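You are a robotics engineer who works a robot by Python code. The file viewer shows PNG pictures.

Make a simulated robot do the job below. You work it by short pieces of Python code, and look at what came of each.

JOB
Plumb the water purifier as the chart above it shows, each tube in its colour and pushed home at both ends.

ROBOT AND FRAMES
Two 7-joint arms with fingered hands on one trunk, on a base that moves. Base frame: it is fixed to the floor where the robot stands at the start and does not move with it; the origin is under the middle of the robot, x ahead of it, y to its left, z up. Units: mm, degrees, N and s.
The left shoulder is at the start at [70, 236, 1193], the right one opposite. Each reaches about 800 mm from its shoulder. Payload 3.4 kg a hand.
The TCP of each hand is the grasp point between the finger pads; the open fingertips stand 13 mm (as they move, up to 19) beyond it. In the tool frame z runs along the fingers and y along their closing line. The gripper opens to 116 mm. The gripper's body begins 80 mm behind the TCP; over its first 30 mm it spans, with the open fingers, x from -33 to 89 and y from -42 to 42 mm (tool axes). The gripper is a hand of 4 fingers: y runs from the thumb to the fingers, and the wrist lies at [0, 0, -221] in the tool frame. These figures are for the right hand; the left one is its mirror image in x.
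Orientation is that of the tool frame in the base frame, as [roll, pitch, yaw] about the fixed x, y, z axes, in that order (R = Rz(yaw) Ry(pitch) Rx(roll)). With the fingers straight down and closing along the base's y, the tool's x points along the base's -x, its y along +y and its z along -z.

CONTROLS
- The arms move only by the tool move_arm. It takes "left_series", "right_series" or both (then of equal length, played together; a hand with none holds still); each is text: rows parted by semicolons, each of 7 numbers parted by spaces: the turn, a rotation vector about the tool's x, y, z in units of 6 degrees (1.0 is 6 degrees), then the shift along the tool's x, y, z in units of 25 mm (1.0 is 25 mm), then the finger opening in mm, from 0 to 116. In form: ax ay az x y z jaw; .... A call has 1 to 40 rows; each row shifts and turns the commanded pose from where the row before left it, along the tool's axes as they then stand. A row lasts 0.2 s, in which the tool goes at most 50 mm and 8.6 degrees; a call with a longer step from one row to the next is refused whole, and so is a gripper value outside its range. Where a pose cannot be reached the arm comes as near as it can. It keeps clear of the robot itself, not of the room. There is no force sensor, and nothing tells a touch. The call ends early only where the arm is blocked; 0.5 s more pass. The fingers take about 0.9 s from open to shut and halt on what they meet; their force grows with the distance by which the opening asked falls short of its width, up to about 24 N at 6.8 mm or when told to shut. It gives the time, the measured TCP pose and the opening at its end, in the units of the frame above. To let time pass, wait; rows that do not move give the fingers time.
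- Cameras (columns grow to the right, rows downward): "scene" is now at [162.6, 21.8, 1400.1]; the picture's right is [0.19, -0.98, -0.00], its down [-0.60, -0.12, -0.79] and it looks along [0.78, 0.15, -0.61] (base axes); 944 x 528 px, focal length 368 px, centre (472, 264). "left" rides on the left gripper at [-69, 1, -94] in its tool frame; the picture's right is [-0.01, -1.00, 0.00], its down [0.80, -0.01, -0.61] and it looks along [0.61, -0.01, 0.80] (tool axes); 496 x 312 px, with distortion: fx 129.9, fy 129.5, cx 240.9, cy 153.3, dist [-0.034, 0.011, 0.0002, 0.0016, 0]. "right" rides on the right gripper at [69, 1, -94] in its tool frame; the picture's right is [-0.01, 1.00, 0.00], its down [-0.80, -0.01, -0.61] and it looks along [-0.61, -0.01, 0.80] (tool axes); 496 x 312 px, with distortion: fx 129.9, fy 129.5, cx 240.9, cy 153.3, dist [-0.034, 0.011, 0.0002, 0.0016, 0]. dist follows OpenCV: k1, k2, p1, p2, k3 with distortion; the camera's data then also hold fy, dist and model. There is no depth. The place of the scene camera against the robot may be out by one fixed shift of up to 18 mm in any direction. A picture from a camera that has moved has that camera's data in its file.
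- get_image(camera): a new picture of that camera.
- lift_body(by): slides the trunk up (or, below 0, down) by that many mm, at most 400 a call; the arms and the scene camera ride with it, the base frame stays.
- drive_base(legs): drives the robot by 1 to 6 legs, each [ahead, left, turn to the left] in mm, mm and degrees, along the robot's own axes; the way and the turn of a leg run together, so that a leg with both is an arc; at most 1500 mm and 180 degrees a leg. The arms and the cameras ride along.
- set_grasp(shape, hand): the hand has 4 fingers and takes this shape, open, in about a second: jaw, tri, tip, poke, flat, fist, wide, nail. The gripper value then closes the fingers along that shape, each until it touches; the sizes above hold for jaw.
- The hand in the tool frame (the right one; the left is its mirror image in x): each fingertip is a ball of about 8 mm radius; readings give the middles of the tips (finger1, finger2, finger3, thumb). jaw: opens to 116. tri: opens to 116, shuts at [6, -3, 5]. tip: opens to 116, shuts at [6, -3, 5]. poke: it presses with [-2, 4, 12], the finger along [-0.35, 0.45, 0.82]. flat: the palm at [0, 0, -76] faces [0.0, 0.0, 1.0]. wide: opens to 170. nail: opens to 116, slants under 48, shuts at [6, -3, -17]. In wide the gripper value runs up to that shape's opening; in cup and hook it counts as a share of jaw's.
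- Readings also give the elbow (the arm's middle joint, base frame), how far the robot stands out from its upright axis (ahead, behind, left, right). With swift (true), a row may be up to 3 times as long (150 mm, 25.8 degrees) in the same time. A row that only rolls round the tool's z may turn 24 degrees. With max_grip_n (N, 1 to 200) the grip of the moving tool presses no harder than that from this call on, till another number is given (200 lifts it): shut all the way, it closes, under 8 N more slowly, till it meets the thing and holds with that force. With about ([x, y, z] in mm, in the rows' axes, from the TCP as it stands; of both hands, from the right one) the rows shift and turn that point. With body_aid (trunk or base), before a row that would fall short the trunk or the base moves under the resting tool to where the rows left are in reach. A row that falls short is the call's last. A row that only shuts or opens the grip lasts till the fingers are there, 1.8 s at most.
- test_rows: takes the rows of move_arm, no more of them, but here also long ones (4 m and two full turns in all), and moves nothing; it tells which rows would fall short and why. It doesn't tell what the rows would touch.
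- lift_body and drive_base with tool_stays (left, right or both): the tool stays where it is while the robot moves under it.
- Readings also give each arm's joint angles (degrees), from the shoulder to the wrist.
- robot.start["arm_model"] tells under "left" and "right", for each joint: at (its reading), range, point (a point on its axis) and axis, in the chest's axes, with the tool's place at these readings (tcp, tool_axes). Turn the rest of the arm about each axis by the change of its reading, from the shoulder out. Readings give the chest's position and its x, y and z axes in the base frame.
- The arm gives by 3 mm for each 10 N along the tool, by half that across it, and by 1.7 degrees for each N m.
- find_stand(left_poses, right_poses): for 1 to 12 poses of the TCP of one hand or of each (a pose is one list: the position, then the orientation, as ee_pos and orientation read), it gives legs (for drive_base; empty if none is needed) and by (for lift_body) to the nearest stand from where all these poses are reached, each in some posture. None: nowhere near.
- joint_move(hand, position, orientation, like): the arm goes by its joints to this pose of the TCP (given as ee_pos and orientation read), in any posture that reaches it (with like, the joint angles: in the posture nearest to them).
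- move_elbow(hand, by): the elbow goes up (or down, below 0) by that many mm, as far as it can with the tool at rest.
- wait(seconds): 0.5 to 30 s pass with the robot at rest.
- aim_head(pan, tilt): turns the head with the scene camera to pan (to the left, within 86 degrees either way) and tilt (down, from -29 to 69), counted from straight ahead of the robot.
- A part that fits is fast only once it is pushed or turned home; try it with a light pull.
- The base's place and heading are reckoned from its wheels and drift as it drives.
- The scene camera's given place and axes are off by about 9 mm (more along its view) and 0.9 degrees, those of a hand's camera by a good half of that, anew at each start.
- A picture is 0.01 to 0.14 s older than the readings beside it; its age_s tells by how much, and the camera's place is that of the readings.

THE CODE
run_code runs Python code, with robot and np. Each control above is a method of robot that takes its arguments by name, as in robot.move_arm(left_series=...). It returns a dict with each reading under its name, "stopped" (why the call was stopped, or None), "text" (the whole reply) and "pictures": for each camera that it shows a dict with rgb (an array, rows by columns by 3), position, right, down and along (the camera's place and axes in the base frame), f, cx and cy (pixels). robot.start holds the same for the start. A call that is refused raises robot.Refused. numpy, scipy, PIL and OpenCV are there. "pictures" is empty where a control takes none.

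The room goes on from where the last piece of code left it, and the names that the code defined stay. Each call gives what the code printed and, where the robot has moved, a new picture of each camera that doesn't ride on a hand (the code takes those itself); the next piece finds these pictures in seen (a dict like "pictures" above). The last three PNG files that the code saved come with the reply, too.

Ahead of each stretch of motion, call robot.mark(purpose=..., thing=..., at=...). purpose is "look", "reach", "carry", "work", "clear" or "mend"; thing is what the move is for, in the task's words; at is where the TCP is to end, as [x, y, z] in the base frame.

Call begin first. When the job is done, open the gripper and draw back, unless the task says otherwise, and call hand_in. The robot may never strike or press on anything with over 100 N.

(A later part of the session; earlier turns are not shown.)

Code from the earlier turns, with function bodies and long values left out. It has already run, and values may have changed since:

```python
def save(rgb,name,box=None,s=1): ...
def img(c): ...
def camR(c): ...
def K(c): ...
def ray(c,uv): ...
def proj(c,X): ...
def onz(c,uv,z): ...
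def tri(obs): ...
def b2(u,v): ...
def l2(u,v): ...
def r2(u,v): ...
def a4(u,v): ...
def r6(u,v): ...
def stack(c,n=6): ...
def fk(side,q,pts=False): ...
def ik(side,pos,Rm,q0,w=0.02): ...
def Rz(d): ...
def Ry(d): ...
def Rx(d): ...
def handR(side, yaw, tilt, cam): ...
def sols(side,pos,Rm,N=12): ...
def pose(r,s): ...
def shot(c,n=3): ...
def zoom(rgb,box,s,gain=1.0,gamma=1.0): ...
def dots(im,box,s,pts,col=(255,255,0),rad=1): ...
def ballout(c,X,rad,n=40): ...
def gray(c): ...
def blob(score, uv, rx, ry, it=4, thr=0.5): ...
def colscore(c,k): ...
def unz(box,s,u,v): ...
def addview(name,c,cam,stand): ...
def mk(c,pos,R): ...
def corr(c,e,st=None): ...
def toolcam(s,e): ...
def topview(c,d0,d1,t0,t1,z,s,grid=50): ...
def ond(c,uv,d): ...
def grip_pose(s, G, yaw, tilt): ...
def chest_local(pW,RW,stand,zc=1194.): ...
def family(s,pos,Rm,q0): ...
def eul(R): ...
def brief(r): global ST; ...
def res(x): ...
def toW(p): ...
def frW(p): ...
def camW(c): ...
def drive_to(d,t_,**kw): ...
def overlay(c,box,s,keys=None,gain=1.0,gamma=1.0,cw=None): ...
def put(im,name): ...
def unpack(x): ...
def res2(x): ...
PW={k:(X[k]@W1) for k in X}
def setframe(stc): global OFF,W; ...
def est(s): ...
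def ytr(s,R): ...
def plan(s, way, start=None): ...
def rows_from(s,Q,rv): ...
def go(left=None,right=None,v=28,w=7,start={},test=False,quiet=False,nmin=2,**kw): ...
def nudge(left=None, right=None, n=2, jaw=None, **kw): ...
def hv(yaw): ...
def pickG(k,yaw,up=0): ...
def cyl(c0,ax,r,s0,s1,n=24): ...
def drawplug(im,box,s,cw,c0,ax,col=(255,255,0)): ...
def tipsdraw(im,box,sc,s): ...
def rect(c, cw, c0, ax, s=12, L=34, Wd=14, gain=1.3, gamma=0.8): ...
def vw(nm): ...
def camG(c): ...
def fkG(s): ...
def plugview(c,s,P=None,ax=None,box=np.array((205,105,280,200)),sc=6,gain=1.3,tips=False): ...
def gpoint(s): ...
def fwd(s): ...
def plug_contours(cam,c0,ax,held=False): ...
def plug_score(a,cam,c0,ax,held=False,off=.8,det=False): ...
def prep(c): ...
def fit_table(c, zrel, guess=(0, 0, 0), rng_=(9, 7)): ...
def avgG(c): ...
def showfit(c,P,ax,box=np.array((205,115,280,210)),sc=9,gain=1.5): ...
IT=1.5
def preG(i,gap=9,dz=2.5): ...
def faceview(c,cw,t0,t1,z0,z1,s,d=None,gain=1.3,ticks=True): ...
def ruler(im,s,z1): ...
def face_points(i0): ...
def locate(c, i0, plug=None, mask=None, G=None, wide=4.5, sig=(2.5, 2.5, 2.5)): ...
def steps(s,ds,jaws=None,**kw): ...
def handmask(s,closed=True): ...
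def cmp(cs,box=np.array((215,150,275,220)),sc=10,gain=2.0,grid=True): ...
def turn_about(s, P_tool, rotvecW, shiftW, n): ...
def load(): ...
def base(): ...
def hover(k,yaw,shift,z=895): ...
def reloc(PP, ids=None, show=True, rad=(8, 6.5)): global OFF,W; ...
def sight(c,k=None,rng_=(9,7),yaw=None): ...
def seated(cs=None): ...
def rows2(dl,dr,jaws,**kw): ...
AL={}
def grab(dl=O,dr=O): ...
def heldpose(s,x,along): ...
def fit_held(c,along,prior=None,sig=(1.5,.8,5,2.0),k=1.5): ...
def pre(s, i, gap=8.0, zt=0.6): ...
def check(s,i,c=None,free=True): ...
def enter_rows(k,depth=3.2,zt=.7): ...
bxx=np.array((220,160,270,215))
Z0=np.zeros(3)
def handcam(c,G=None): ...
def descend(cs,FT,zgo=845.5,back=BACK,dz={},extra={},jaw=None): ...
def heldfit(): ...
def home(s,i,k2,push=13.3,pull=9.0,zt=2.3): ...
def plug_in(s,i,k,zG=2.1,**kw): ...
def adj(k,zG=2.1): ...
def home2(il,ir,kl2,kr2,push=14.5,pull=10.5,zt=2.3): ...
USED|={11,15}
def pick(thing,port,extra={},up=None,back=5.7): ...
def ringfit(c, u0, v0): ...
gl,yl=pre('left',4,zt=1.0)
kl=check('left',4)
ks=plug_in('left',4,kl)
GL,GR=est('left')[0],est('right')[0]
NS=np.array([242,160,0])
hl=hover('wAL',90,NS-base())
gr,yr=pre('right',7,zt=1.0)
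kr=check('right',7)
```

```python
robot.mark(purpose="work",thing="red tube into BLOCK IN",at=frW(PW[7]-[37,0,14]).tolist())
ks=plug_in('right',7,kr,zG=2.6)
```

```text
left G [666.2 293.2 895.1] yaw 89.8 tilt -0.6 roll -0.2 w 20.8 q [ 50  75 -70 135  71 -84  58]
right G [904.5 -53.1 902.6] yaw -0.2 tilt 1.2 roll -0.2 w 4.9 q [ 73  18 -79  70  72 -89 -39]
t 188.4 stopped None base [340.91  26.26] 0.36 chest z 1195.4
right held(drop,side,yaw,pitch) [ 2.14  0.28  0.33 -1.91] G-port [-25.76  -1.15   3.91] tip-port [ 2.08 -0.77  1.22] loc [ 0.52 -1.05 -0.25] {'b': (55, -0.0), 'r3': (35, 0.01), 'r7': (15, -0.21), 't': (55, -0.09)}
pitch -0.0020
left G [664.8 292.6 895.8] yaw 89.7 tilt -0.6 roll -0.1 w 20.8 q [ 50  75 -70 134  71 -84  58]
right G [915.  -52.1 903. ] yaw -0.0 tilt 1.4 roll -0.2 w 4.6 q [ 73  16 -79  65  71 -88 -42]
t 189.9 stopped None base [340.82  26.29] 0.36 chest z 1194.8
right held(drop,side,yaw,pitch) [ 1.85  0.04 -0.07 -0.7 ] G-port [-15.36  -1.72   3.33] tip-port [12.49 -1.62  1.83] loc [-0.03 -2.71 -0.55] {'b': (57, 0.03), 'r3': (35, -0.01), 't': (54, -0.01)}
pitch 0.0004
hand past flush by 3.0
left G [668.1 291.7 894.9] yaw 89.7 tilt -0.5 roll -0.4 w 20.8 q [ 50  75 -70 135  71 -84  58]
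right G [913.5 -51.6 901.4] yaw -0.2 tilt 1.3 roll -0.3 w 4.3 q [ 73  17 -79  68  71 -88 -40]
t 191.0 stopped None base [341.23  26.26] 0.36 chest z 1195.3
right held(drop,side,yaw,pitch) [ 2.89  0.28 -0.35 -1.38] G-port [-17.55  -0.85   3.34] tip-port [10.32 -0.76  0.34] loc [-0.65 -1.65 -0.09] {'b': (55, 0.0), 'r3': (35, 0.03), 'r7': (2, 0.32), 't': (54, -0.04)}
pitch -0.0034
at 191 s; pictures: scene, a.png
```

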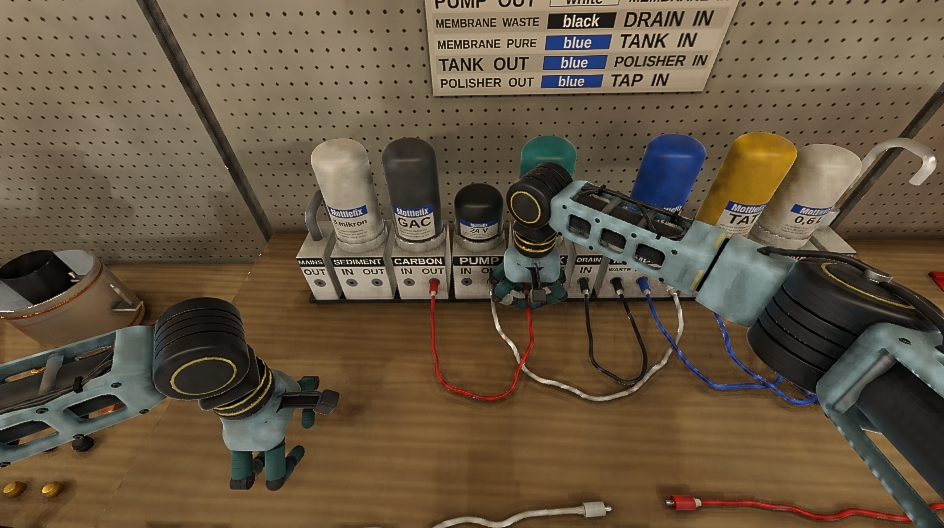

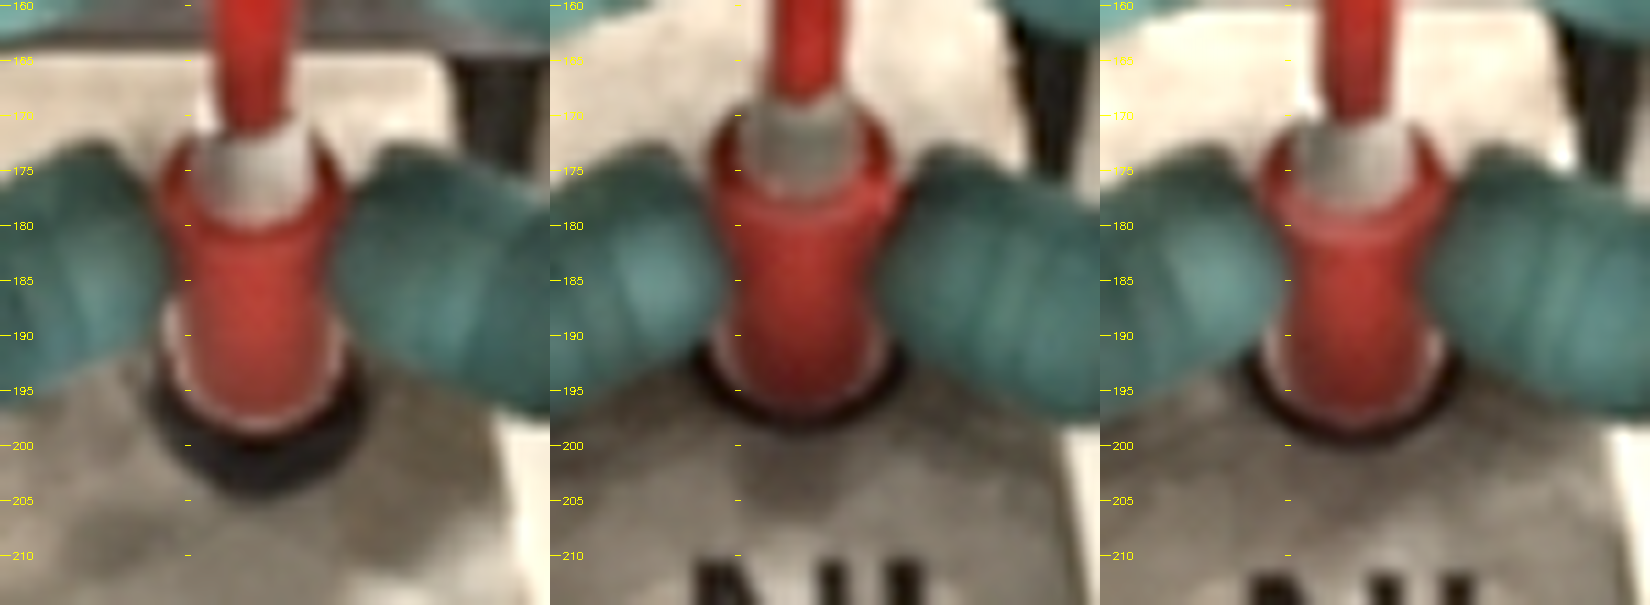

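```python
r=steps('right',[(-2.5,0,-.5)]); k=check('right',7); print(load())
rw=[ringfit(c,243,v).mean().round(2) for c,v in ((ks[1]['c'],190),(k['c'],192))]; print(rw)
put(cmp([ks[1]['c'],k['c']],box=bxx,sc=11,gain=2.2),'a.png')
if rw[1]<3.0 and (k['lo']['G']-PW[7])[0]>-19.5:
    USED.add(7)
    robot.mark(purpose="clear",thing="red tube",at=frW([890,-55,930]).tolist())
    r=steps('right',[(2.5,0,.5)],[19])
    G=est('right')[0]; hr=hover('wAR',-85,NS-base()); print(hr)
    robot.mark(purpose="reach",thing="white tube",at=frW(hover('wAR',-85,Z0)).tolist())
    r=go(right=[(G+[-2,0,28],0,IT,22),((865,G[1]-12,955),-12,0,22),((770,-170,945),-60,0,22),(hr,-85,0,21)],v=34,w=7.5)
    if r['stopped'] is None:
        r=drive_to(NS[0],NS[1]); brief(r)
        PP=shot('scene'); reloc(PP)
        LL=shot('left'); RR_=shot('right'); put(np.hstack([sight(LL,'wAL'),sight(RR_,'wAR',yaw=-85)]),'b.png')
```

```text
left G [668.4 291.7 894.7] yaw 89.7 tilt -0.5 roll -0.4 w 20.8 q [ 50  75 -70 135  71 -84  58]
right G [912.8 -51.6 903.6] yaw -0.1 tilt 1.3 roll -0.3 w 4.2 q [ 73  17 -79  69  71 -89 -40]
t 191.6 stopped None base [341.01  26.22] 0.36 chest z 1195.5
right held(drop,side,yaw,pitch) [ 2.32  0.33 -0.25 -1.37] G-port [-19.2   -2.08   3.59] tip-port [ 8.66 -1.89  1.18] loc [-0.25 -2.83 -0.67] {'b': (53, 0.0), 'r3': (36, -0.0), 'r7': (1, 0.93), 't': (55, 0.0)}
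pitch -0.0042
[np.float64(2.43), np.float64(2.49)]
left G [667.  291.6 895.2] yaw 89.6 tilt -0.5 roll -0.3 w 20.8 q [ 50  75 -70 135  71 -84  58]
right G [911.8 -52.4 902. ] yaw -0.2 tilt 1.2 roll -0.3 w 18.1 q [ 73  17 -79  68  71 -88 -40]
t 192.3 stopped None base [340.78  26.19] 0.36 chest z 1195.0
[ 696.94 -236.23  895.  ]
left G [666.9 291.6 895. ] yaw 89.7 tilt -0.4 roll -0.4 w 20.8 q [ 51  75 -69 135  71 -84  58]
right G [ 696.8 -237.5  895.1] yaw -84.5 tilt -0.3 roll 0.4 w 21.5 q [ 54  71 -72 130  71 -85  53]
t 196.0 stopped None base [340.91  26.26] 0.36 chest z 1194.9
left G [567.8 421.3 896.8] yaw 89.7 tilt -0.3 roll 0.0 w 20.8 q [ 51  75 -69 135  71 -84  58]
right G [ 598.6 -108.5  895. ] yaw -84.4 tilt -0.2 roll 0.4 w 21.5 q [ 54  71 -72 130  71 -85  53]
t 197.9 stopped None base [241.56 149.2 ] 0.66 chest z 1193.5
reloc [-1.26  1.8  -0.07] 6 rms 0.06 base [240.29 151.  ]
left G [565.91 422.19 896.31] expected [ 5.81 -1.23] fit [ 6.32 -0.26  4.02] score 153
right G [ 595.91 -107.31  895.17] expected [1.35 2.65] fit [ 2.55  2.62 -2.68] score 139
at 198 s; pictures: scene, a.png, b.png
```

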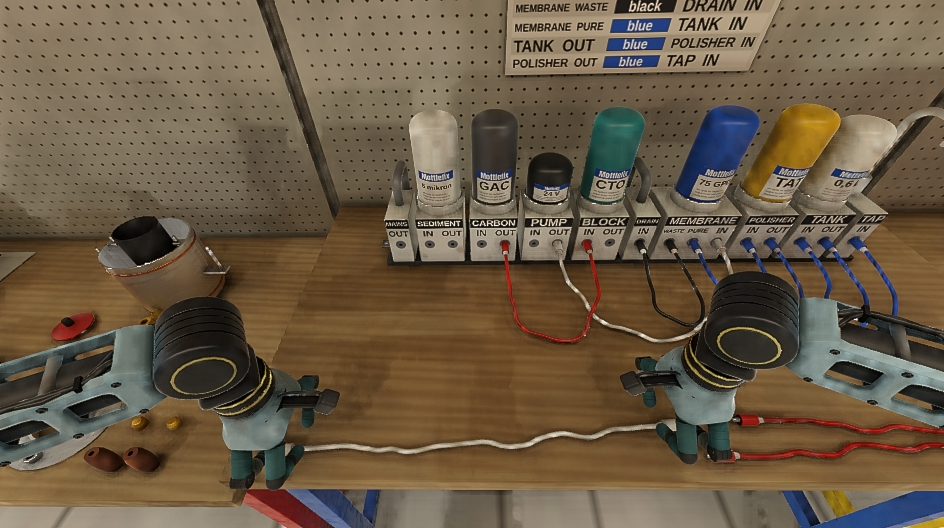

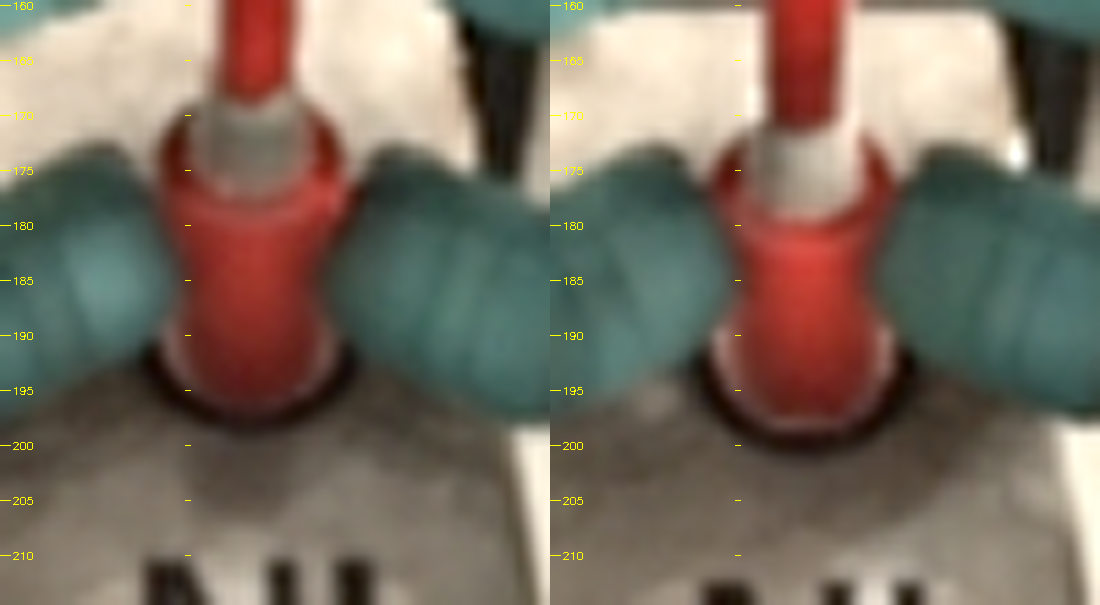

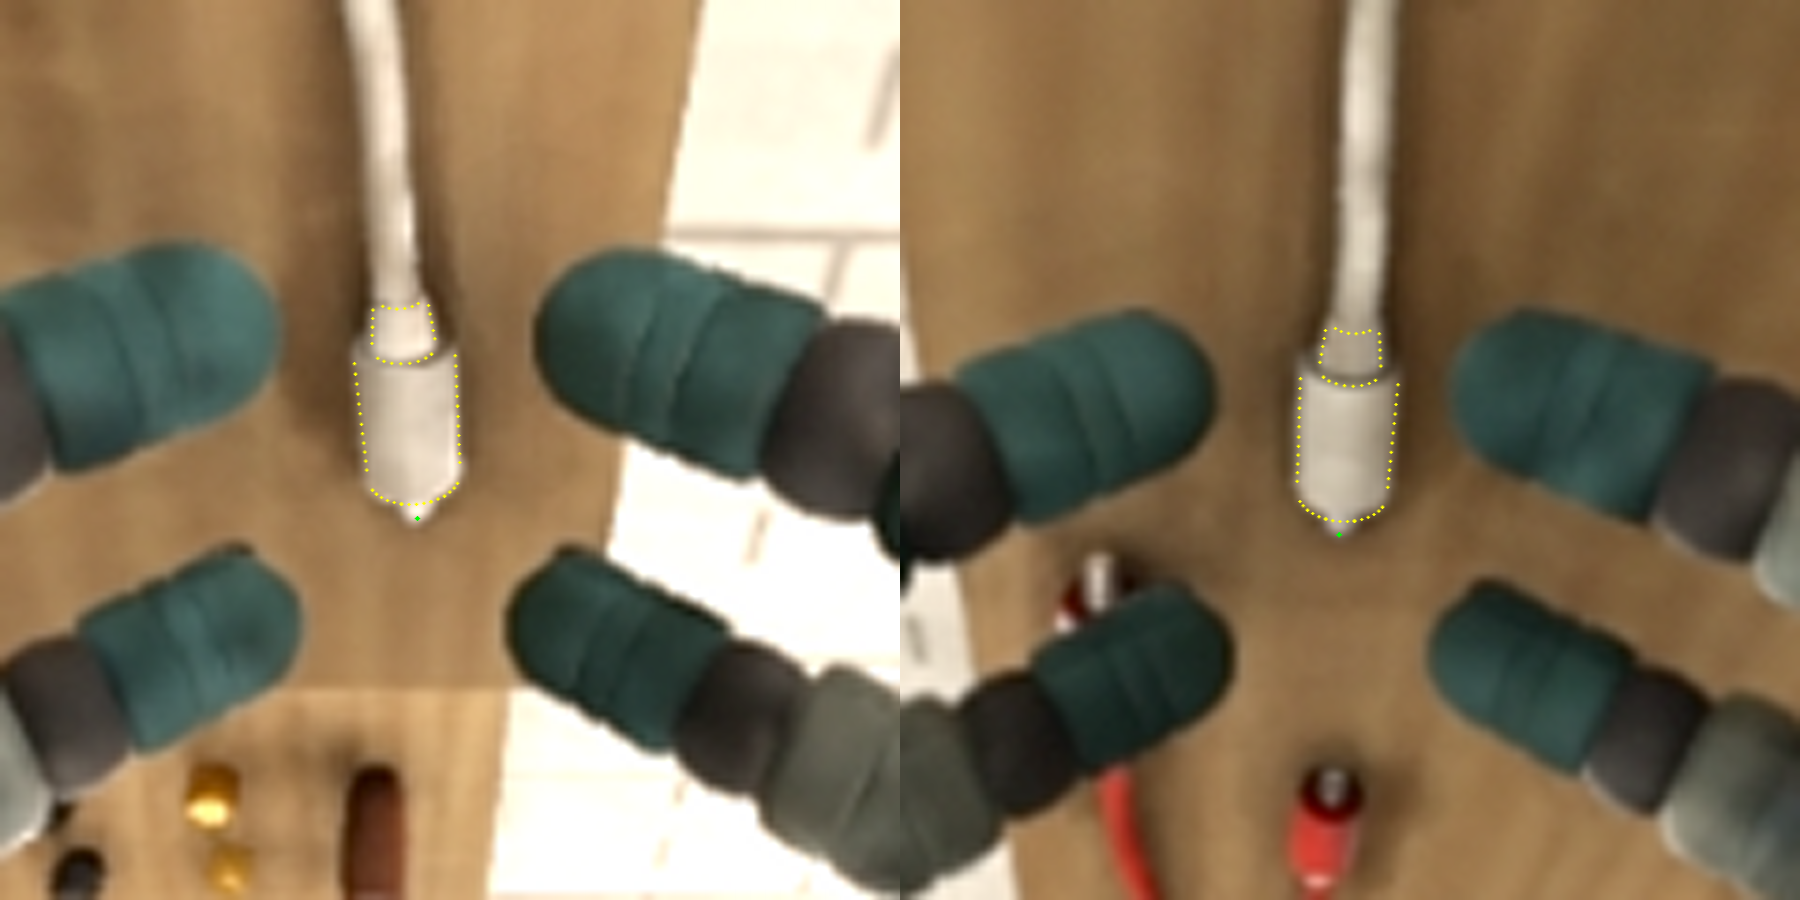

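```python
ok=pick('white tube',5); print(ok)
```

```text
left G [568.7 422.4 847.9] yaw 93.9 tilt 0.2 roll 0.2 w 21.7 q [ 46  72 -73 130  63 -79  62]
right G [ 601.7 -105.2  847.5] yaw -87.1 tilt -0.2 roll 0.3 w 21.9 q [ 50  67 -74 124  65 -80  55]
t 199.6 stopped None base [240.29 151.  ] 0.66 chest z 1194.3
left G [567.56 422.46 848.01] fit [5.01 0.72 0.14] score 125 tips z [-17.8, -17.6, -17.5, -16.6]
right G [ 600.15 -105.44  848.57] fit [ 4.16 -0.59  0.7 ] score 106 tips z [-18.3, -17.2, -18.3, -17.8]
left G [569.2 422.2 846.9] yaw 93.8 tilt 0.3 roll 0.2 w 7.7 q [ 46  72 -73 130  63 -79  62]
right G [ 599.8 -102.4  846.6] yaw -87.1 tilt -0.1 roll 0.3 w 6.7 q [ 50  67 -75 124  65 -80  55]
t 200.9 stopped None base [240.2  151.04] 0.66 chest z 1194.0
left gripped [5.11 0.16 1.12] tips [[-18.3, 9.9, -18.1], [18.9, 13.8, -17.6], [18.8, -14.6, -17.6], [-19.2, -9.8, -18.3]]
right gripped [ 6.54 -0.39 -0.93] tips [[17.8, 9.8, -18.0], [-18.1, 14.4, -17.5], [-18.4, -14.6, -18.3], [18.9, -9.6, -17.5]]
left G [566.8 422.7 869.3] yaw 93.8 tilt 0.2 roll 0.1 w 4.5 q [ 47  74 -71 133  66 -82  62]
right G [ 599.5 -102.2  868.9] yaw -87.1 tilt -0.2 roll 0.2 w 4.7 q [ 51  68 -73 127  67 -83  56]
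t 203.5 stopped None base [240.2  151.04] 0.66 chest z 1193.5
left along 5.1 [0.87 0.03 0.68 0.62] [[-19.0, 9.1, -17.6], [19.2, 12.9, -18.3], [18.5, -12.9, -18.2], [-18.4, -8.1, -16.3]]
right along 6.5 [ 0.61 -0.27 -1.38 -1.19] [[18.9, 9.5, -17.6], [-19.2, 13.0, -17.6], [-19.1, -13.3, -18.3], [19.3, -7.6, -17.5]]
True
at 204 s; pictures: scene, a.png, b.png
```

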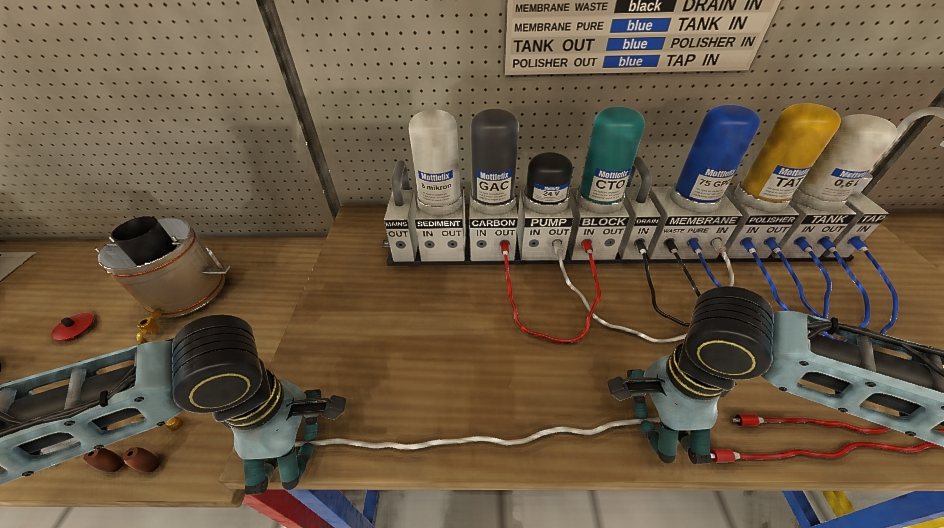

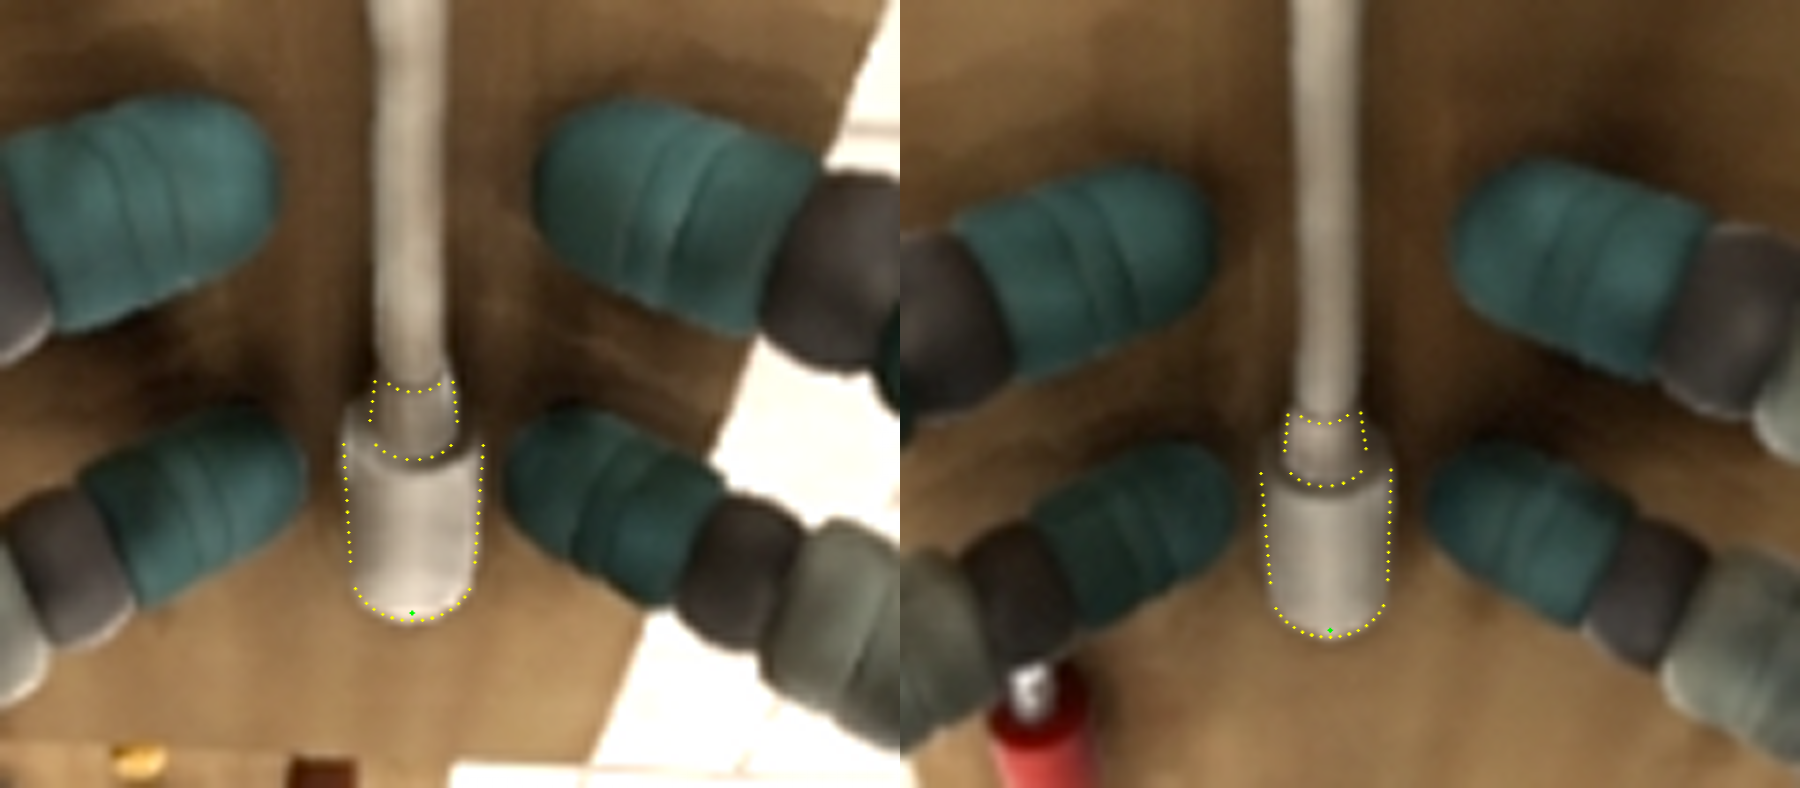

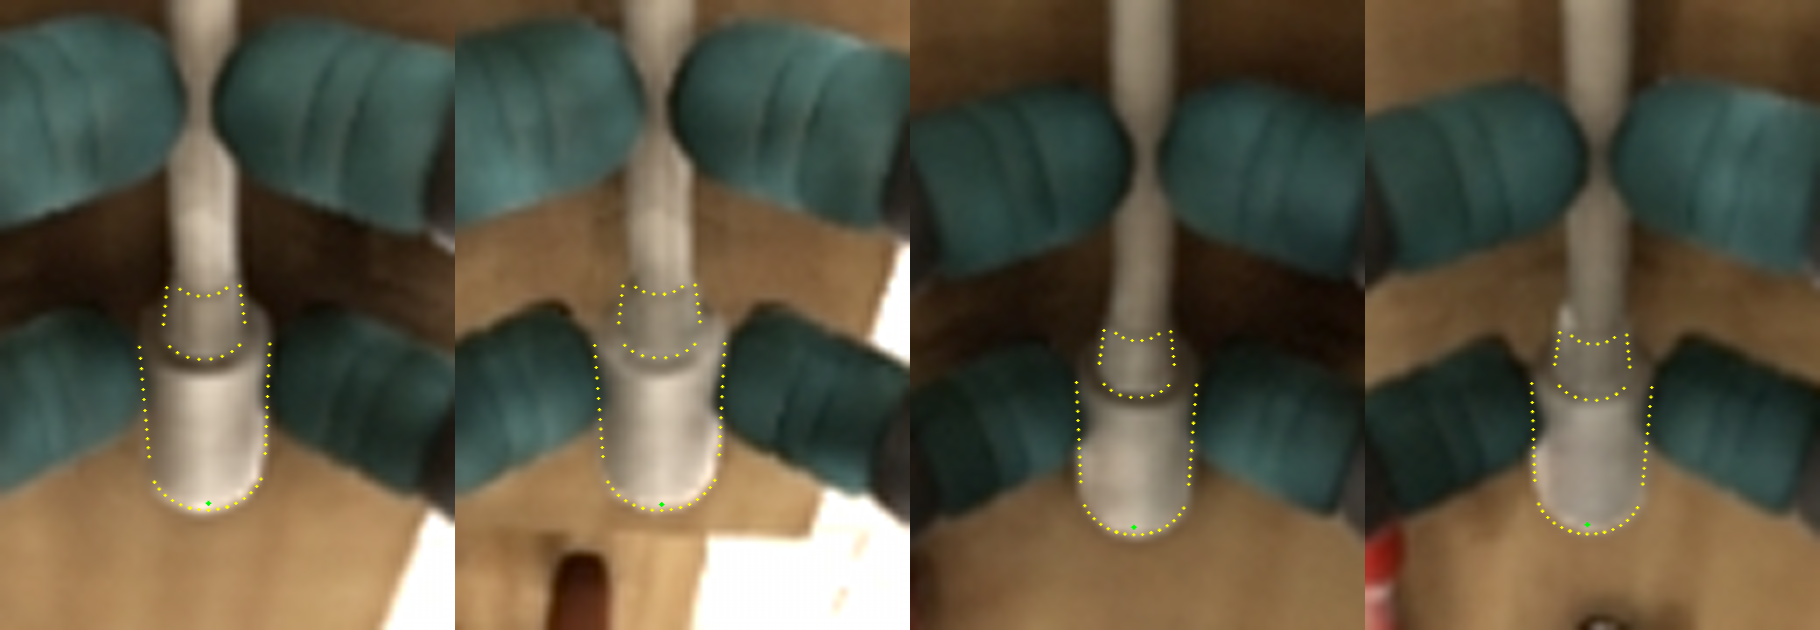

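```python
AL['left']=5.7; heldfit()
robot.mark(purpose="carry",thing="white tube to PUMP IN and BLOCK OUT",at=frW(PW[5]-[56,0,14]).tolist())
b=base()
r=go(left=[((b[0]+360,b[1]+238,945),74,0,0),((b[0]+430,b[1]+150,995),38,1,0)],right=[((b[0]+378,b[1]-228,945),-70,0,0),((b[0]+430,b[1]-150,995),-38,1,0)],v=28,w=7)
if r['stopped'] is None:
    r=drive_to(338,-30); brief(r)
    PP=shot('scene'); reloc(PP); put(overlay(PP,(0,230,944,528),2,range(18)),'b.png')
```

```text
left along 5.7 [1.35 0.04 0.77 0.87] [[-19.0, 9.1, -17.6], [19.2, 12.9, -18.3], [18.5, -12.9, -18.2], [-18.4, -8.1, -16.3]]
right along 6.5 [ 0.57 -0.27 -1.34 -1.36] [[18.9, 9.5, -17.6], [-19.2, 13.0, -17.6], [-19.1, -13.3, -18.3], [19.3, -7.6, -17.5]]
left G [670.8 299.9 994.8] yaw 38.0 tilt 0.9 roll -0.2 w 4.4 q [  72   42  -69  115   80 -103   17]
right G [672.8   2.7 993.7] yaw -38.2 tilt 0.7 roll -0.2 w 4.6 q [  71   43  -69  115   80 -103   17]
t 206.4 stopped None base [240.2  151.04] 0.66 chest z 1195.4
left G [766.3 132.  994.5] yaw 38.3 tilt 0.9 roll 0.0 w 4.4 q [  72   42  -69  115   80 -103   17]
right G [ 770.6 -165.6  992.7] yaw -37.9 tilt 0.8 roll -0.2 w 4.6 q [  71   43  -69  116   80 -103   17]
t 214.3 stopped None base [335.38 -17.64] 0.76 chest z 1195.4
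reloc [ 1.54 -2.72  0.  ] 3 rms 0.03 base [336.92 -20.37]
at 214 s; pictures: scene, b.png
```

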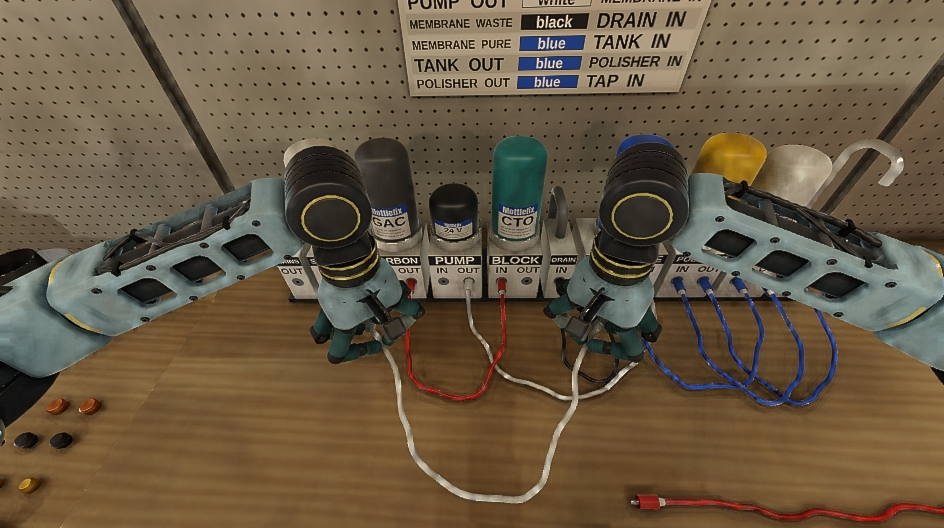

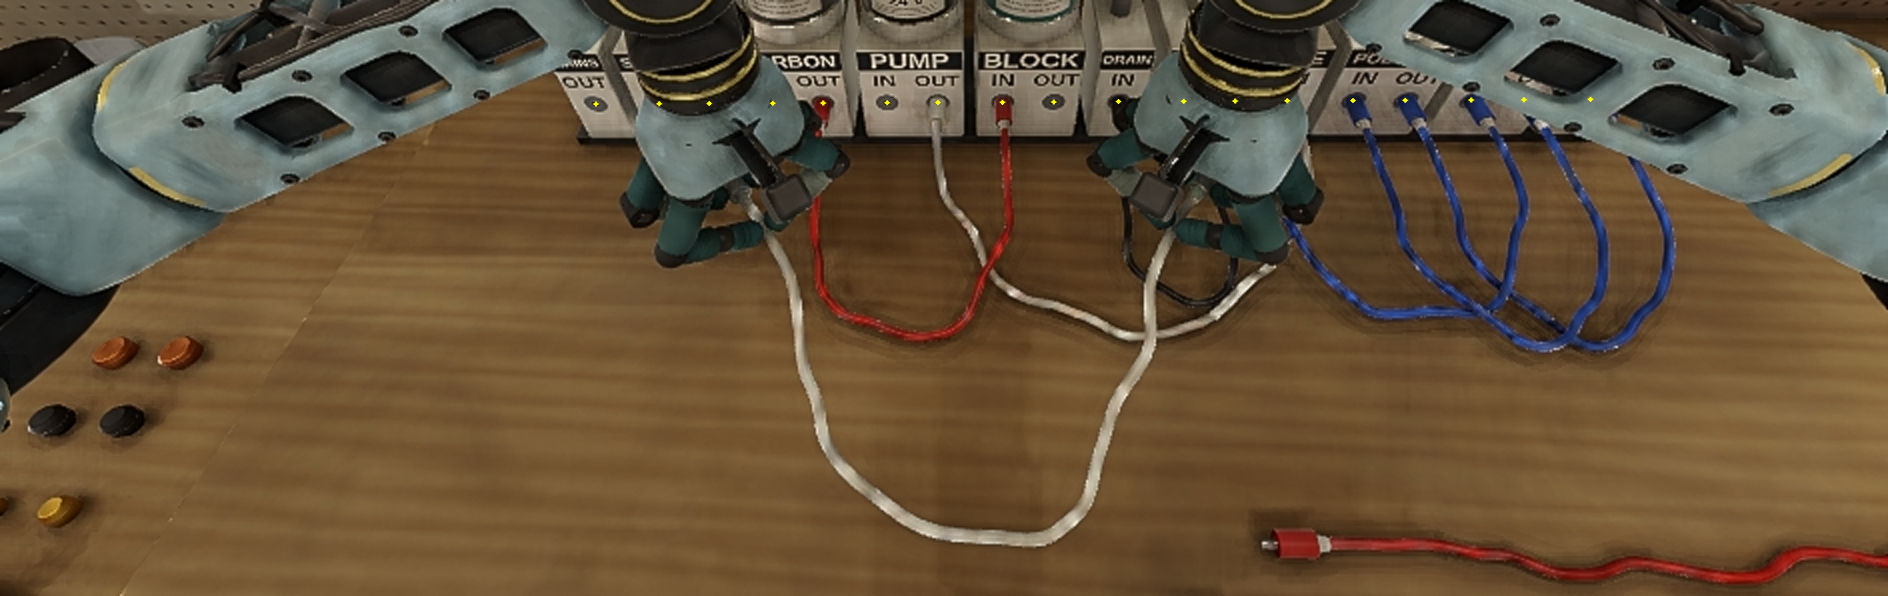

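```python
print(r['text'])
```

```text
t: 214.3
left_ee_pos: [675.2, 346.7, 977.6]
left_orientation: [180.0, -0.9, 57.0]
left_width: 4.4
left_shape: nail
left_fingertips: [[-19.0, 9.1, -17.6], [19.2, 12.9, -18.3], [18.5, -12.9, -18.2], [-18.4, -8.1, -16.3]]
left_joint angles: [71.9, 42.4, -69.3, 115.2, 80.3, -103.2, 16.9]
left_elbow: [458.1, 551.2, 1135.9]
right_ee_pos: [767.0, 88.0, 975.8]
right_orientation: [-179.8, 0.8, 160.8]
right_width: 4.6
right_shape: nail
right_fingertips: [[18.9, 9.5, -17.6], [-19.2, 13.0, -17.6], [-19.1, -13.3, -18.3], [19.3, -7.6, -17.5]]
right_joint angles: [71.3, 43.3, -69.0, 115.6, 79.9, -103.1, 17.0]
right_elbow: [720.5, -210.0, 1138.6]
trunk travel left (down, up): [-702.0, 238.0]
robot x, y, heading: [325.1, 82.6, 19.1]
stands out: [484.0, 263.0, 470.0, 474.0]
chest position: [326.8, 83.4, 1195.4]
chest axes: [[0.944, 0.33, -0.0031], [-0.33, 0.944, 0.0003], [0.0031, 0.0008, 1.0]]
head pan, tilt: [0.0, 45.0]
at 214 s; pictures: none, as the robot has not moved
```

```python
gl,yl=pre('left',5,zt=1.0)
r=go(left=[((835,72,975),12,IT,0),(gl+[-14,0,30],yl,IT,0),(gl+[-5,0,10],yl,IT,0),(gl,yl,IT,0)],
     right=[((825,-150,978),-14,IT,0),((856,-143,955),-5,IT,0),((863,-141,948),-3,IT,0),((866,-141,945),-3,IT,0)],v=24,w=7)
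kl=check('left',5); print(load())
put(np.hstack([kl['im'],zoom(kl['c']['rgb'],(150,120,330,240),6,1.6,.75)]),'a.png')
```

```text
left G [895.9  49.7 900.4] yaw -0.6 tilt 1.4 roll -0.1 w 4.5 q [ 72  17 -78  72  70 -89 -38]
right G [ 865.  -141.   946.2] yaw -3.2 tilt 1.8 roll 0.2 w 4.6 q [ 72  33 -74  92  73 -95 -30]
t 216.9 stopped None base [336.92 -20.37] 0.76 chest z 1195.4
left held(drop,side,yaw,pitch) [1.89 0.08 1.08 0.41] G-port [-34.2   -0.5    1.88] tip-port [-6.99 -0.15  0.42] loc [ 1.04 -1.43  0.41] {'b': (35, 0.1), 'r1': (36, 0.01), 'r2': (28, -0.01), 'r5': (24, -0.11), 'r8': (6, -0.07), 't': (44, -0.2)}
pitch -0.0035
at 217 s; pictures: scene, a.png
```

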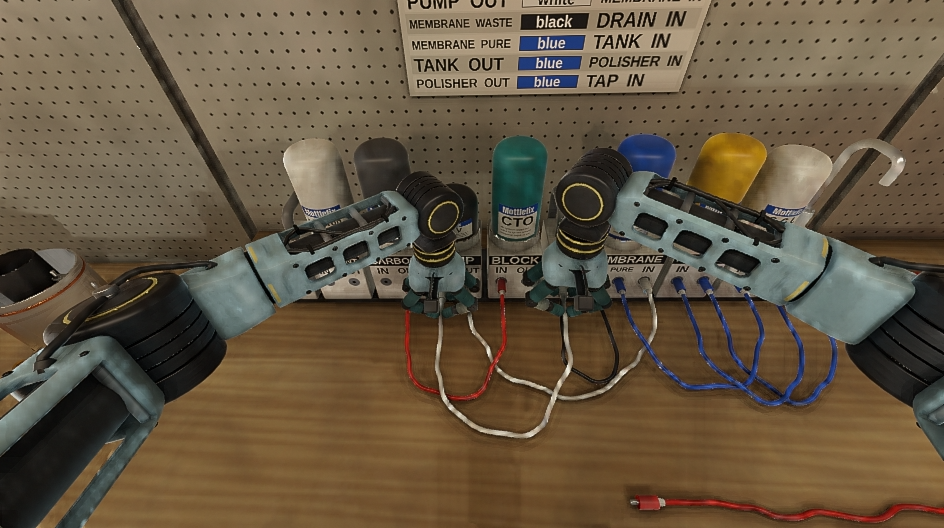

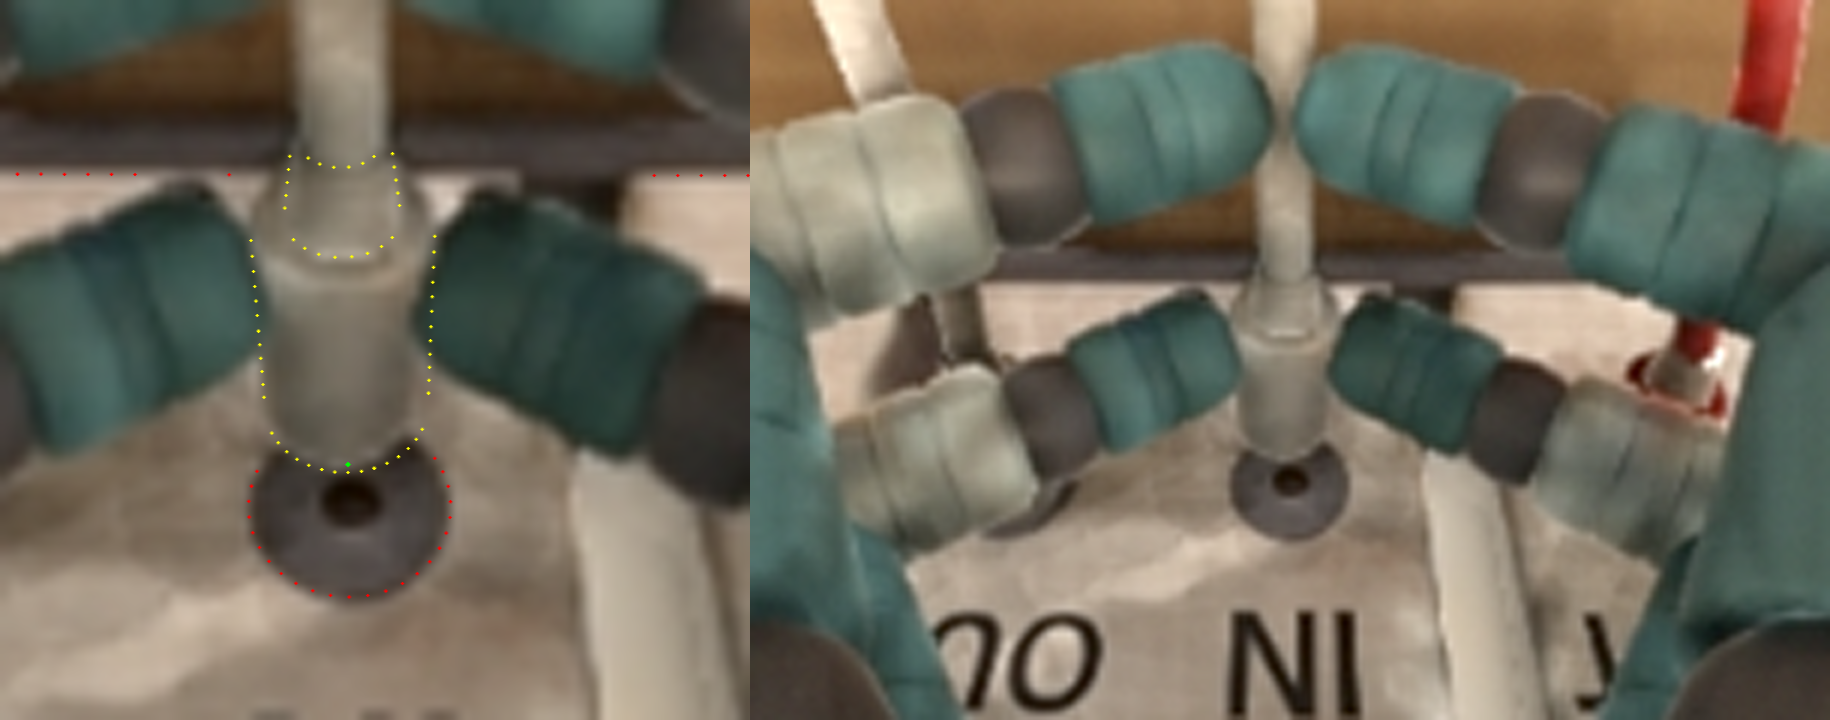

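```python
robot.mark(purpose="work",thing="white tube into PUMP IN",at=frW(PW[5]-[37,0,14]).tolist())
kl['e'][1]=-.6
ks=plug_in('left',5,kl,zG=2.5,pull=9.8)
```

```text
left G [903.9  51.3 901. ] yaw -0.6 tilt 1.7 roll -0.0 w 4.5 q [ 72  16 -78  69  70 -89 -40]
right G [ 864.7 -141.   946.5] yaw -3.3 tilt 1.9 roll 0.2 w 4.6 q [ 72  33 -74  92  73 -95 -30]
t 218.2 stopped None base [336.92 -20.37] 0.76 chest z 1195.4
left held(drop,side,yaw,pitch) [ 1.71  0.12 -1.05  0.37] G-port [-25.88   0.67   2.07] tip-port [1.32 0.04 0.81] loc [ 0.9  -0.93 -0.14] {'b': (27, 0.19), 'r1': (35, -0.01), 'r2': (36, 0.01), 'r5': (18, -0.3), 'r8': (17, -0.1), 't': (42, -0.26)}
pitch -0.0030
left G [916.5  50.8 901. ] yaw -0.5 tilt 1.8 roll -0.2 w 3.7 q [ 72  14 -78  64  70 -88 -43]
right G [ 862.9 -141.   947.7] yaw -3.2 tilt 1.9 roll 0.2 w 4.6 q [ 72  32 -74  91  73 -95 -31]
t 219.8 stopped None base [336.83 -20.34] 0.76 chest z 1195.6
left held(drop,side,yaw,pitch) [0.93 0.61 0.33 0.22] G-port [-14.58  -0.79   2.43] tip-port [12.63 -0.23  1.94] loc [ 0.72 -1.69  0.3 ] {'b': (21, 0.2), 'r1': (33, -0.08), 'r2': (36, 0.0), 'r8': (28, -0.0), 't': (40, -0.2)}
pitch -0.0012
hand past flush by 3.1
left G [912.4  50.1 902.3] yaw -0.5 tilt 1.6 roll -0.1 w 3.5 q [ 72  15 -78  66  70 -89 -41]
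right G [ 865.5 -142.6  947. ] yaw -3.3 tilt 1.8 roll 0.2 w 4.6 q [ 72  33 -74  92  73 -95 -30]
t 221.0 stopped None base [337.11 -20.43] 0.76 chest z 1195.1
left held(drop,side,yaw,pitch) [ 2.16  0.3  -0.41  1.21] G-port [-17.57  -0.06   2.54] tip-port [ 9.64 -0.17  1.25] loc [ 0.7  -0.54 -0.11] {'b': (24, 0.19), 'r1': (35, -0.08), 'r2': (36, 0.02), 'r5': (1, 0.41), 'r8': (25, -0.08), 't': (40, -0.31)}
pitch -0.0049
at 221 s; pictures: scene, a.png
```

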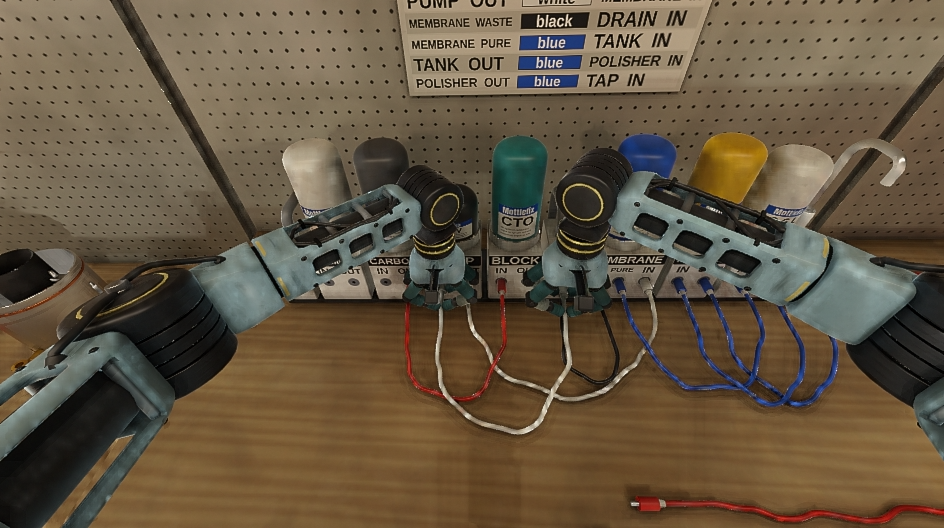

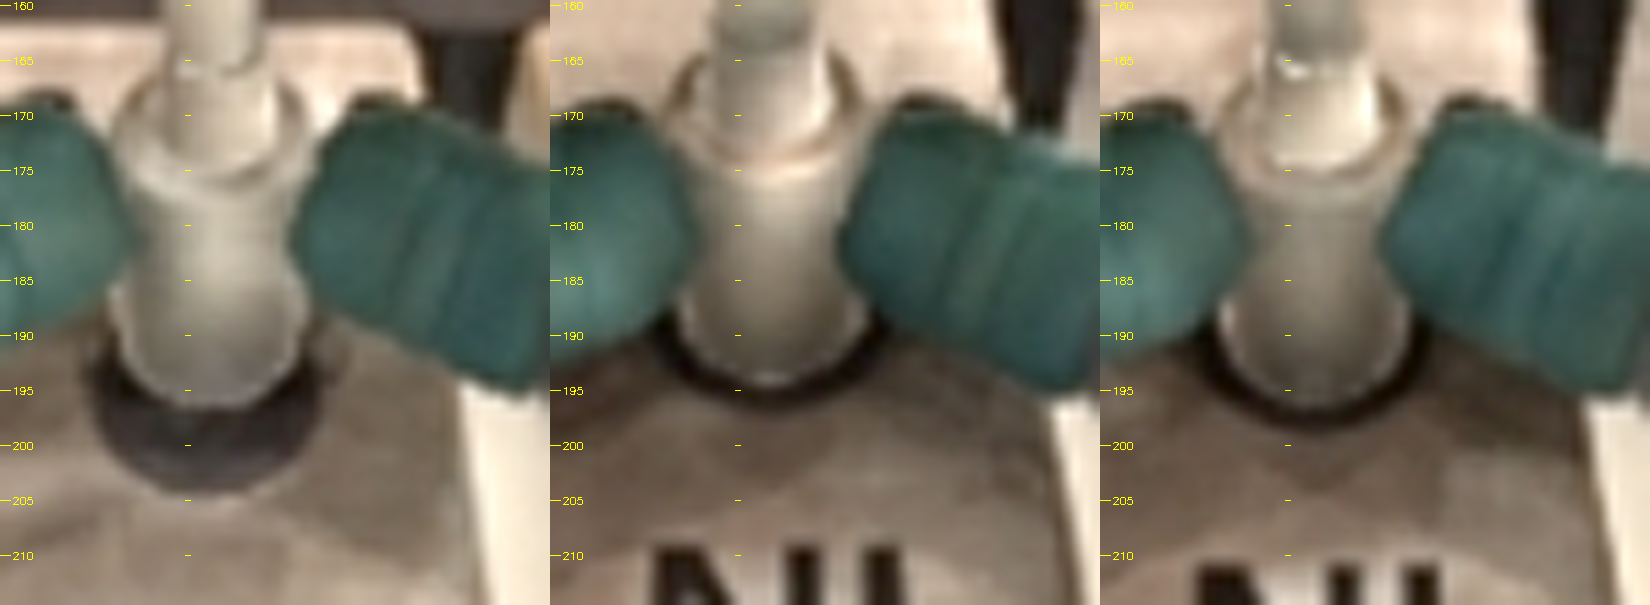

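```python
print([ringfit(k['c'],u,v).mean().round(2) for k,u,v in ((ks[1],239.5,188),(ks[2],239,190))])
USED.add(5)
robot.mark(purpose="clear",thing="white tube",at=frW([890,52,930]).tolist())
r=steps('left',[(2,0,.5)],[17.5])
GL,GR=est('left')[0],est('right')[0]
robot.mark(purpose="carry",thing="white tube into BLOCK OUT",at=frW(PW[8]-[56,0,14]).tolist())
NS=np.array([232,-392,0]); hl=hover('rAL',90,NS-base(),z=900); gr,yr=pre('right',8,zt=1.5); print(hl,gr)
r=go(left=[(GL+[-3,0,30],0,IT,22),((860,82,960),10,0,22),((770,150,950),50,0,22),((692,195,925),80,0,21),(hl,90,0,21)],
     right=[(GR,-3,IT,0),(GR+[0,10,0],-3,IT,0),((872,-103,940),0,IT,0),(gr+[-8,0,14],yr,IT,0),(gr,yr,IT,0)],v=34,w=7.5)
kr=check('right',8); print(load())
put(np.hstack([kr['im'],zoom(kr['c']['rgb'],(150,120,330,240),6,1.6,.75)]),'a.png')
```

```text
[np.float64(2.82), np.float64(2.66)]
left G [912.1  50.7 902.7] yaw -0.6 tilt 1.6 roll -0.1 w 17.9 q [ 72  15 -78  66  70 -89 -42]
right G [ 862.9 -141.5  946.8] yaw -3.3 tilt 1.9 roll 0.2 w 4.6 q [ 72  33 -74  92  73 -95 -30]
t 221.9 stopped None base [336.7 -20.4] 0.76 chest z 1195.5
[663.76 202.93 900.  ] [894.12 -97.32 901.3 ]
left G [663.1 204.  901.1] yaw 90.2 tilt 0.0 roll -0.0 w 21.8 q [ 52  65 -71 135  68 -90  67]
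right G [893.7 -97.3 901.3] yaw 1.4 tilt 1.4 roll -0.2 w 4.8 q [ 71  20 -77  75  70 -90 -39]
t 226.3 stopped None base [336.92 -20.37] 0.76 chest z 1195.1
right held(drop,side,yaw,pitch) [ 1.49  0.21 -1.58 -2.17] G-port [-37.07  -1.22   2.26] tip-port [-9.   -1.07  0.41] loc [-0.7  -1.41 -0.45] {'b': (30, 0.11), 'r8': (24, -0.1), 't': (60, -0.0)}
pitch -0.0027
at 226 s; pictures: scene, a.png
```

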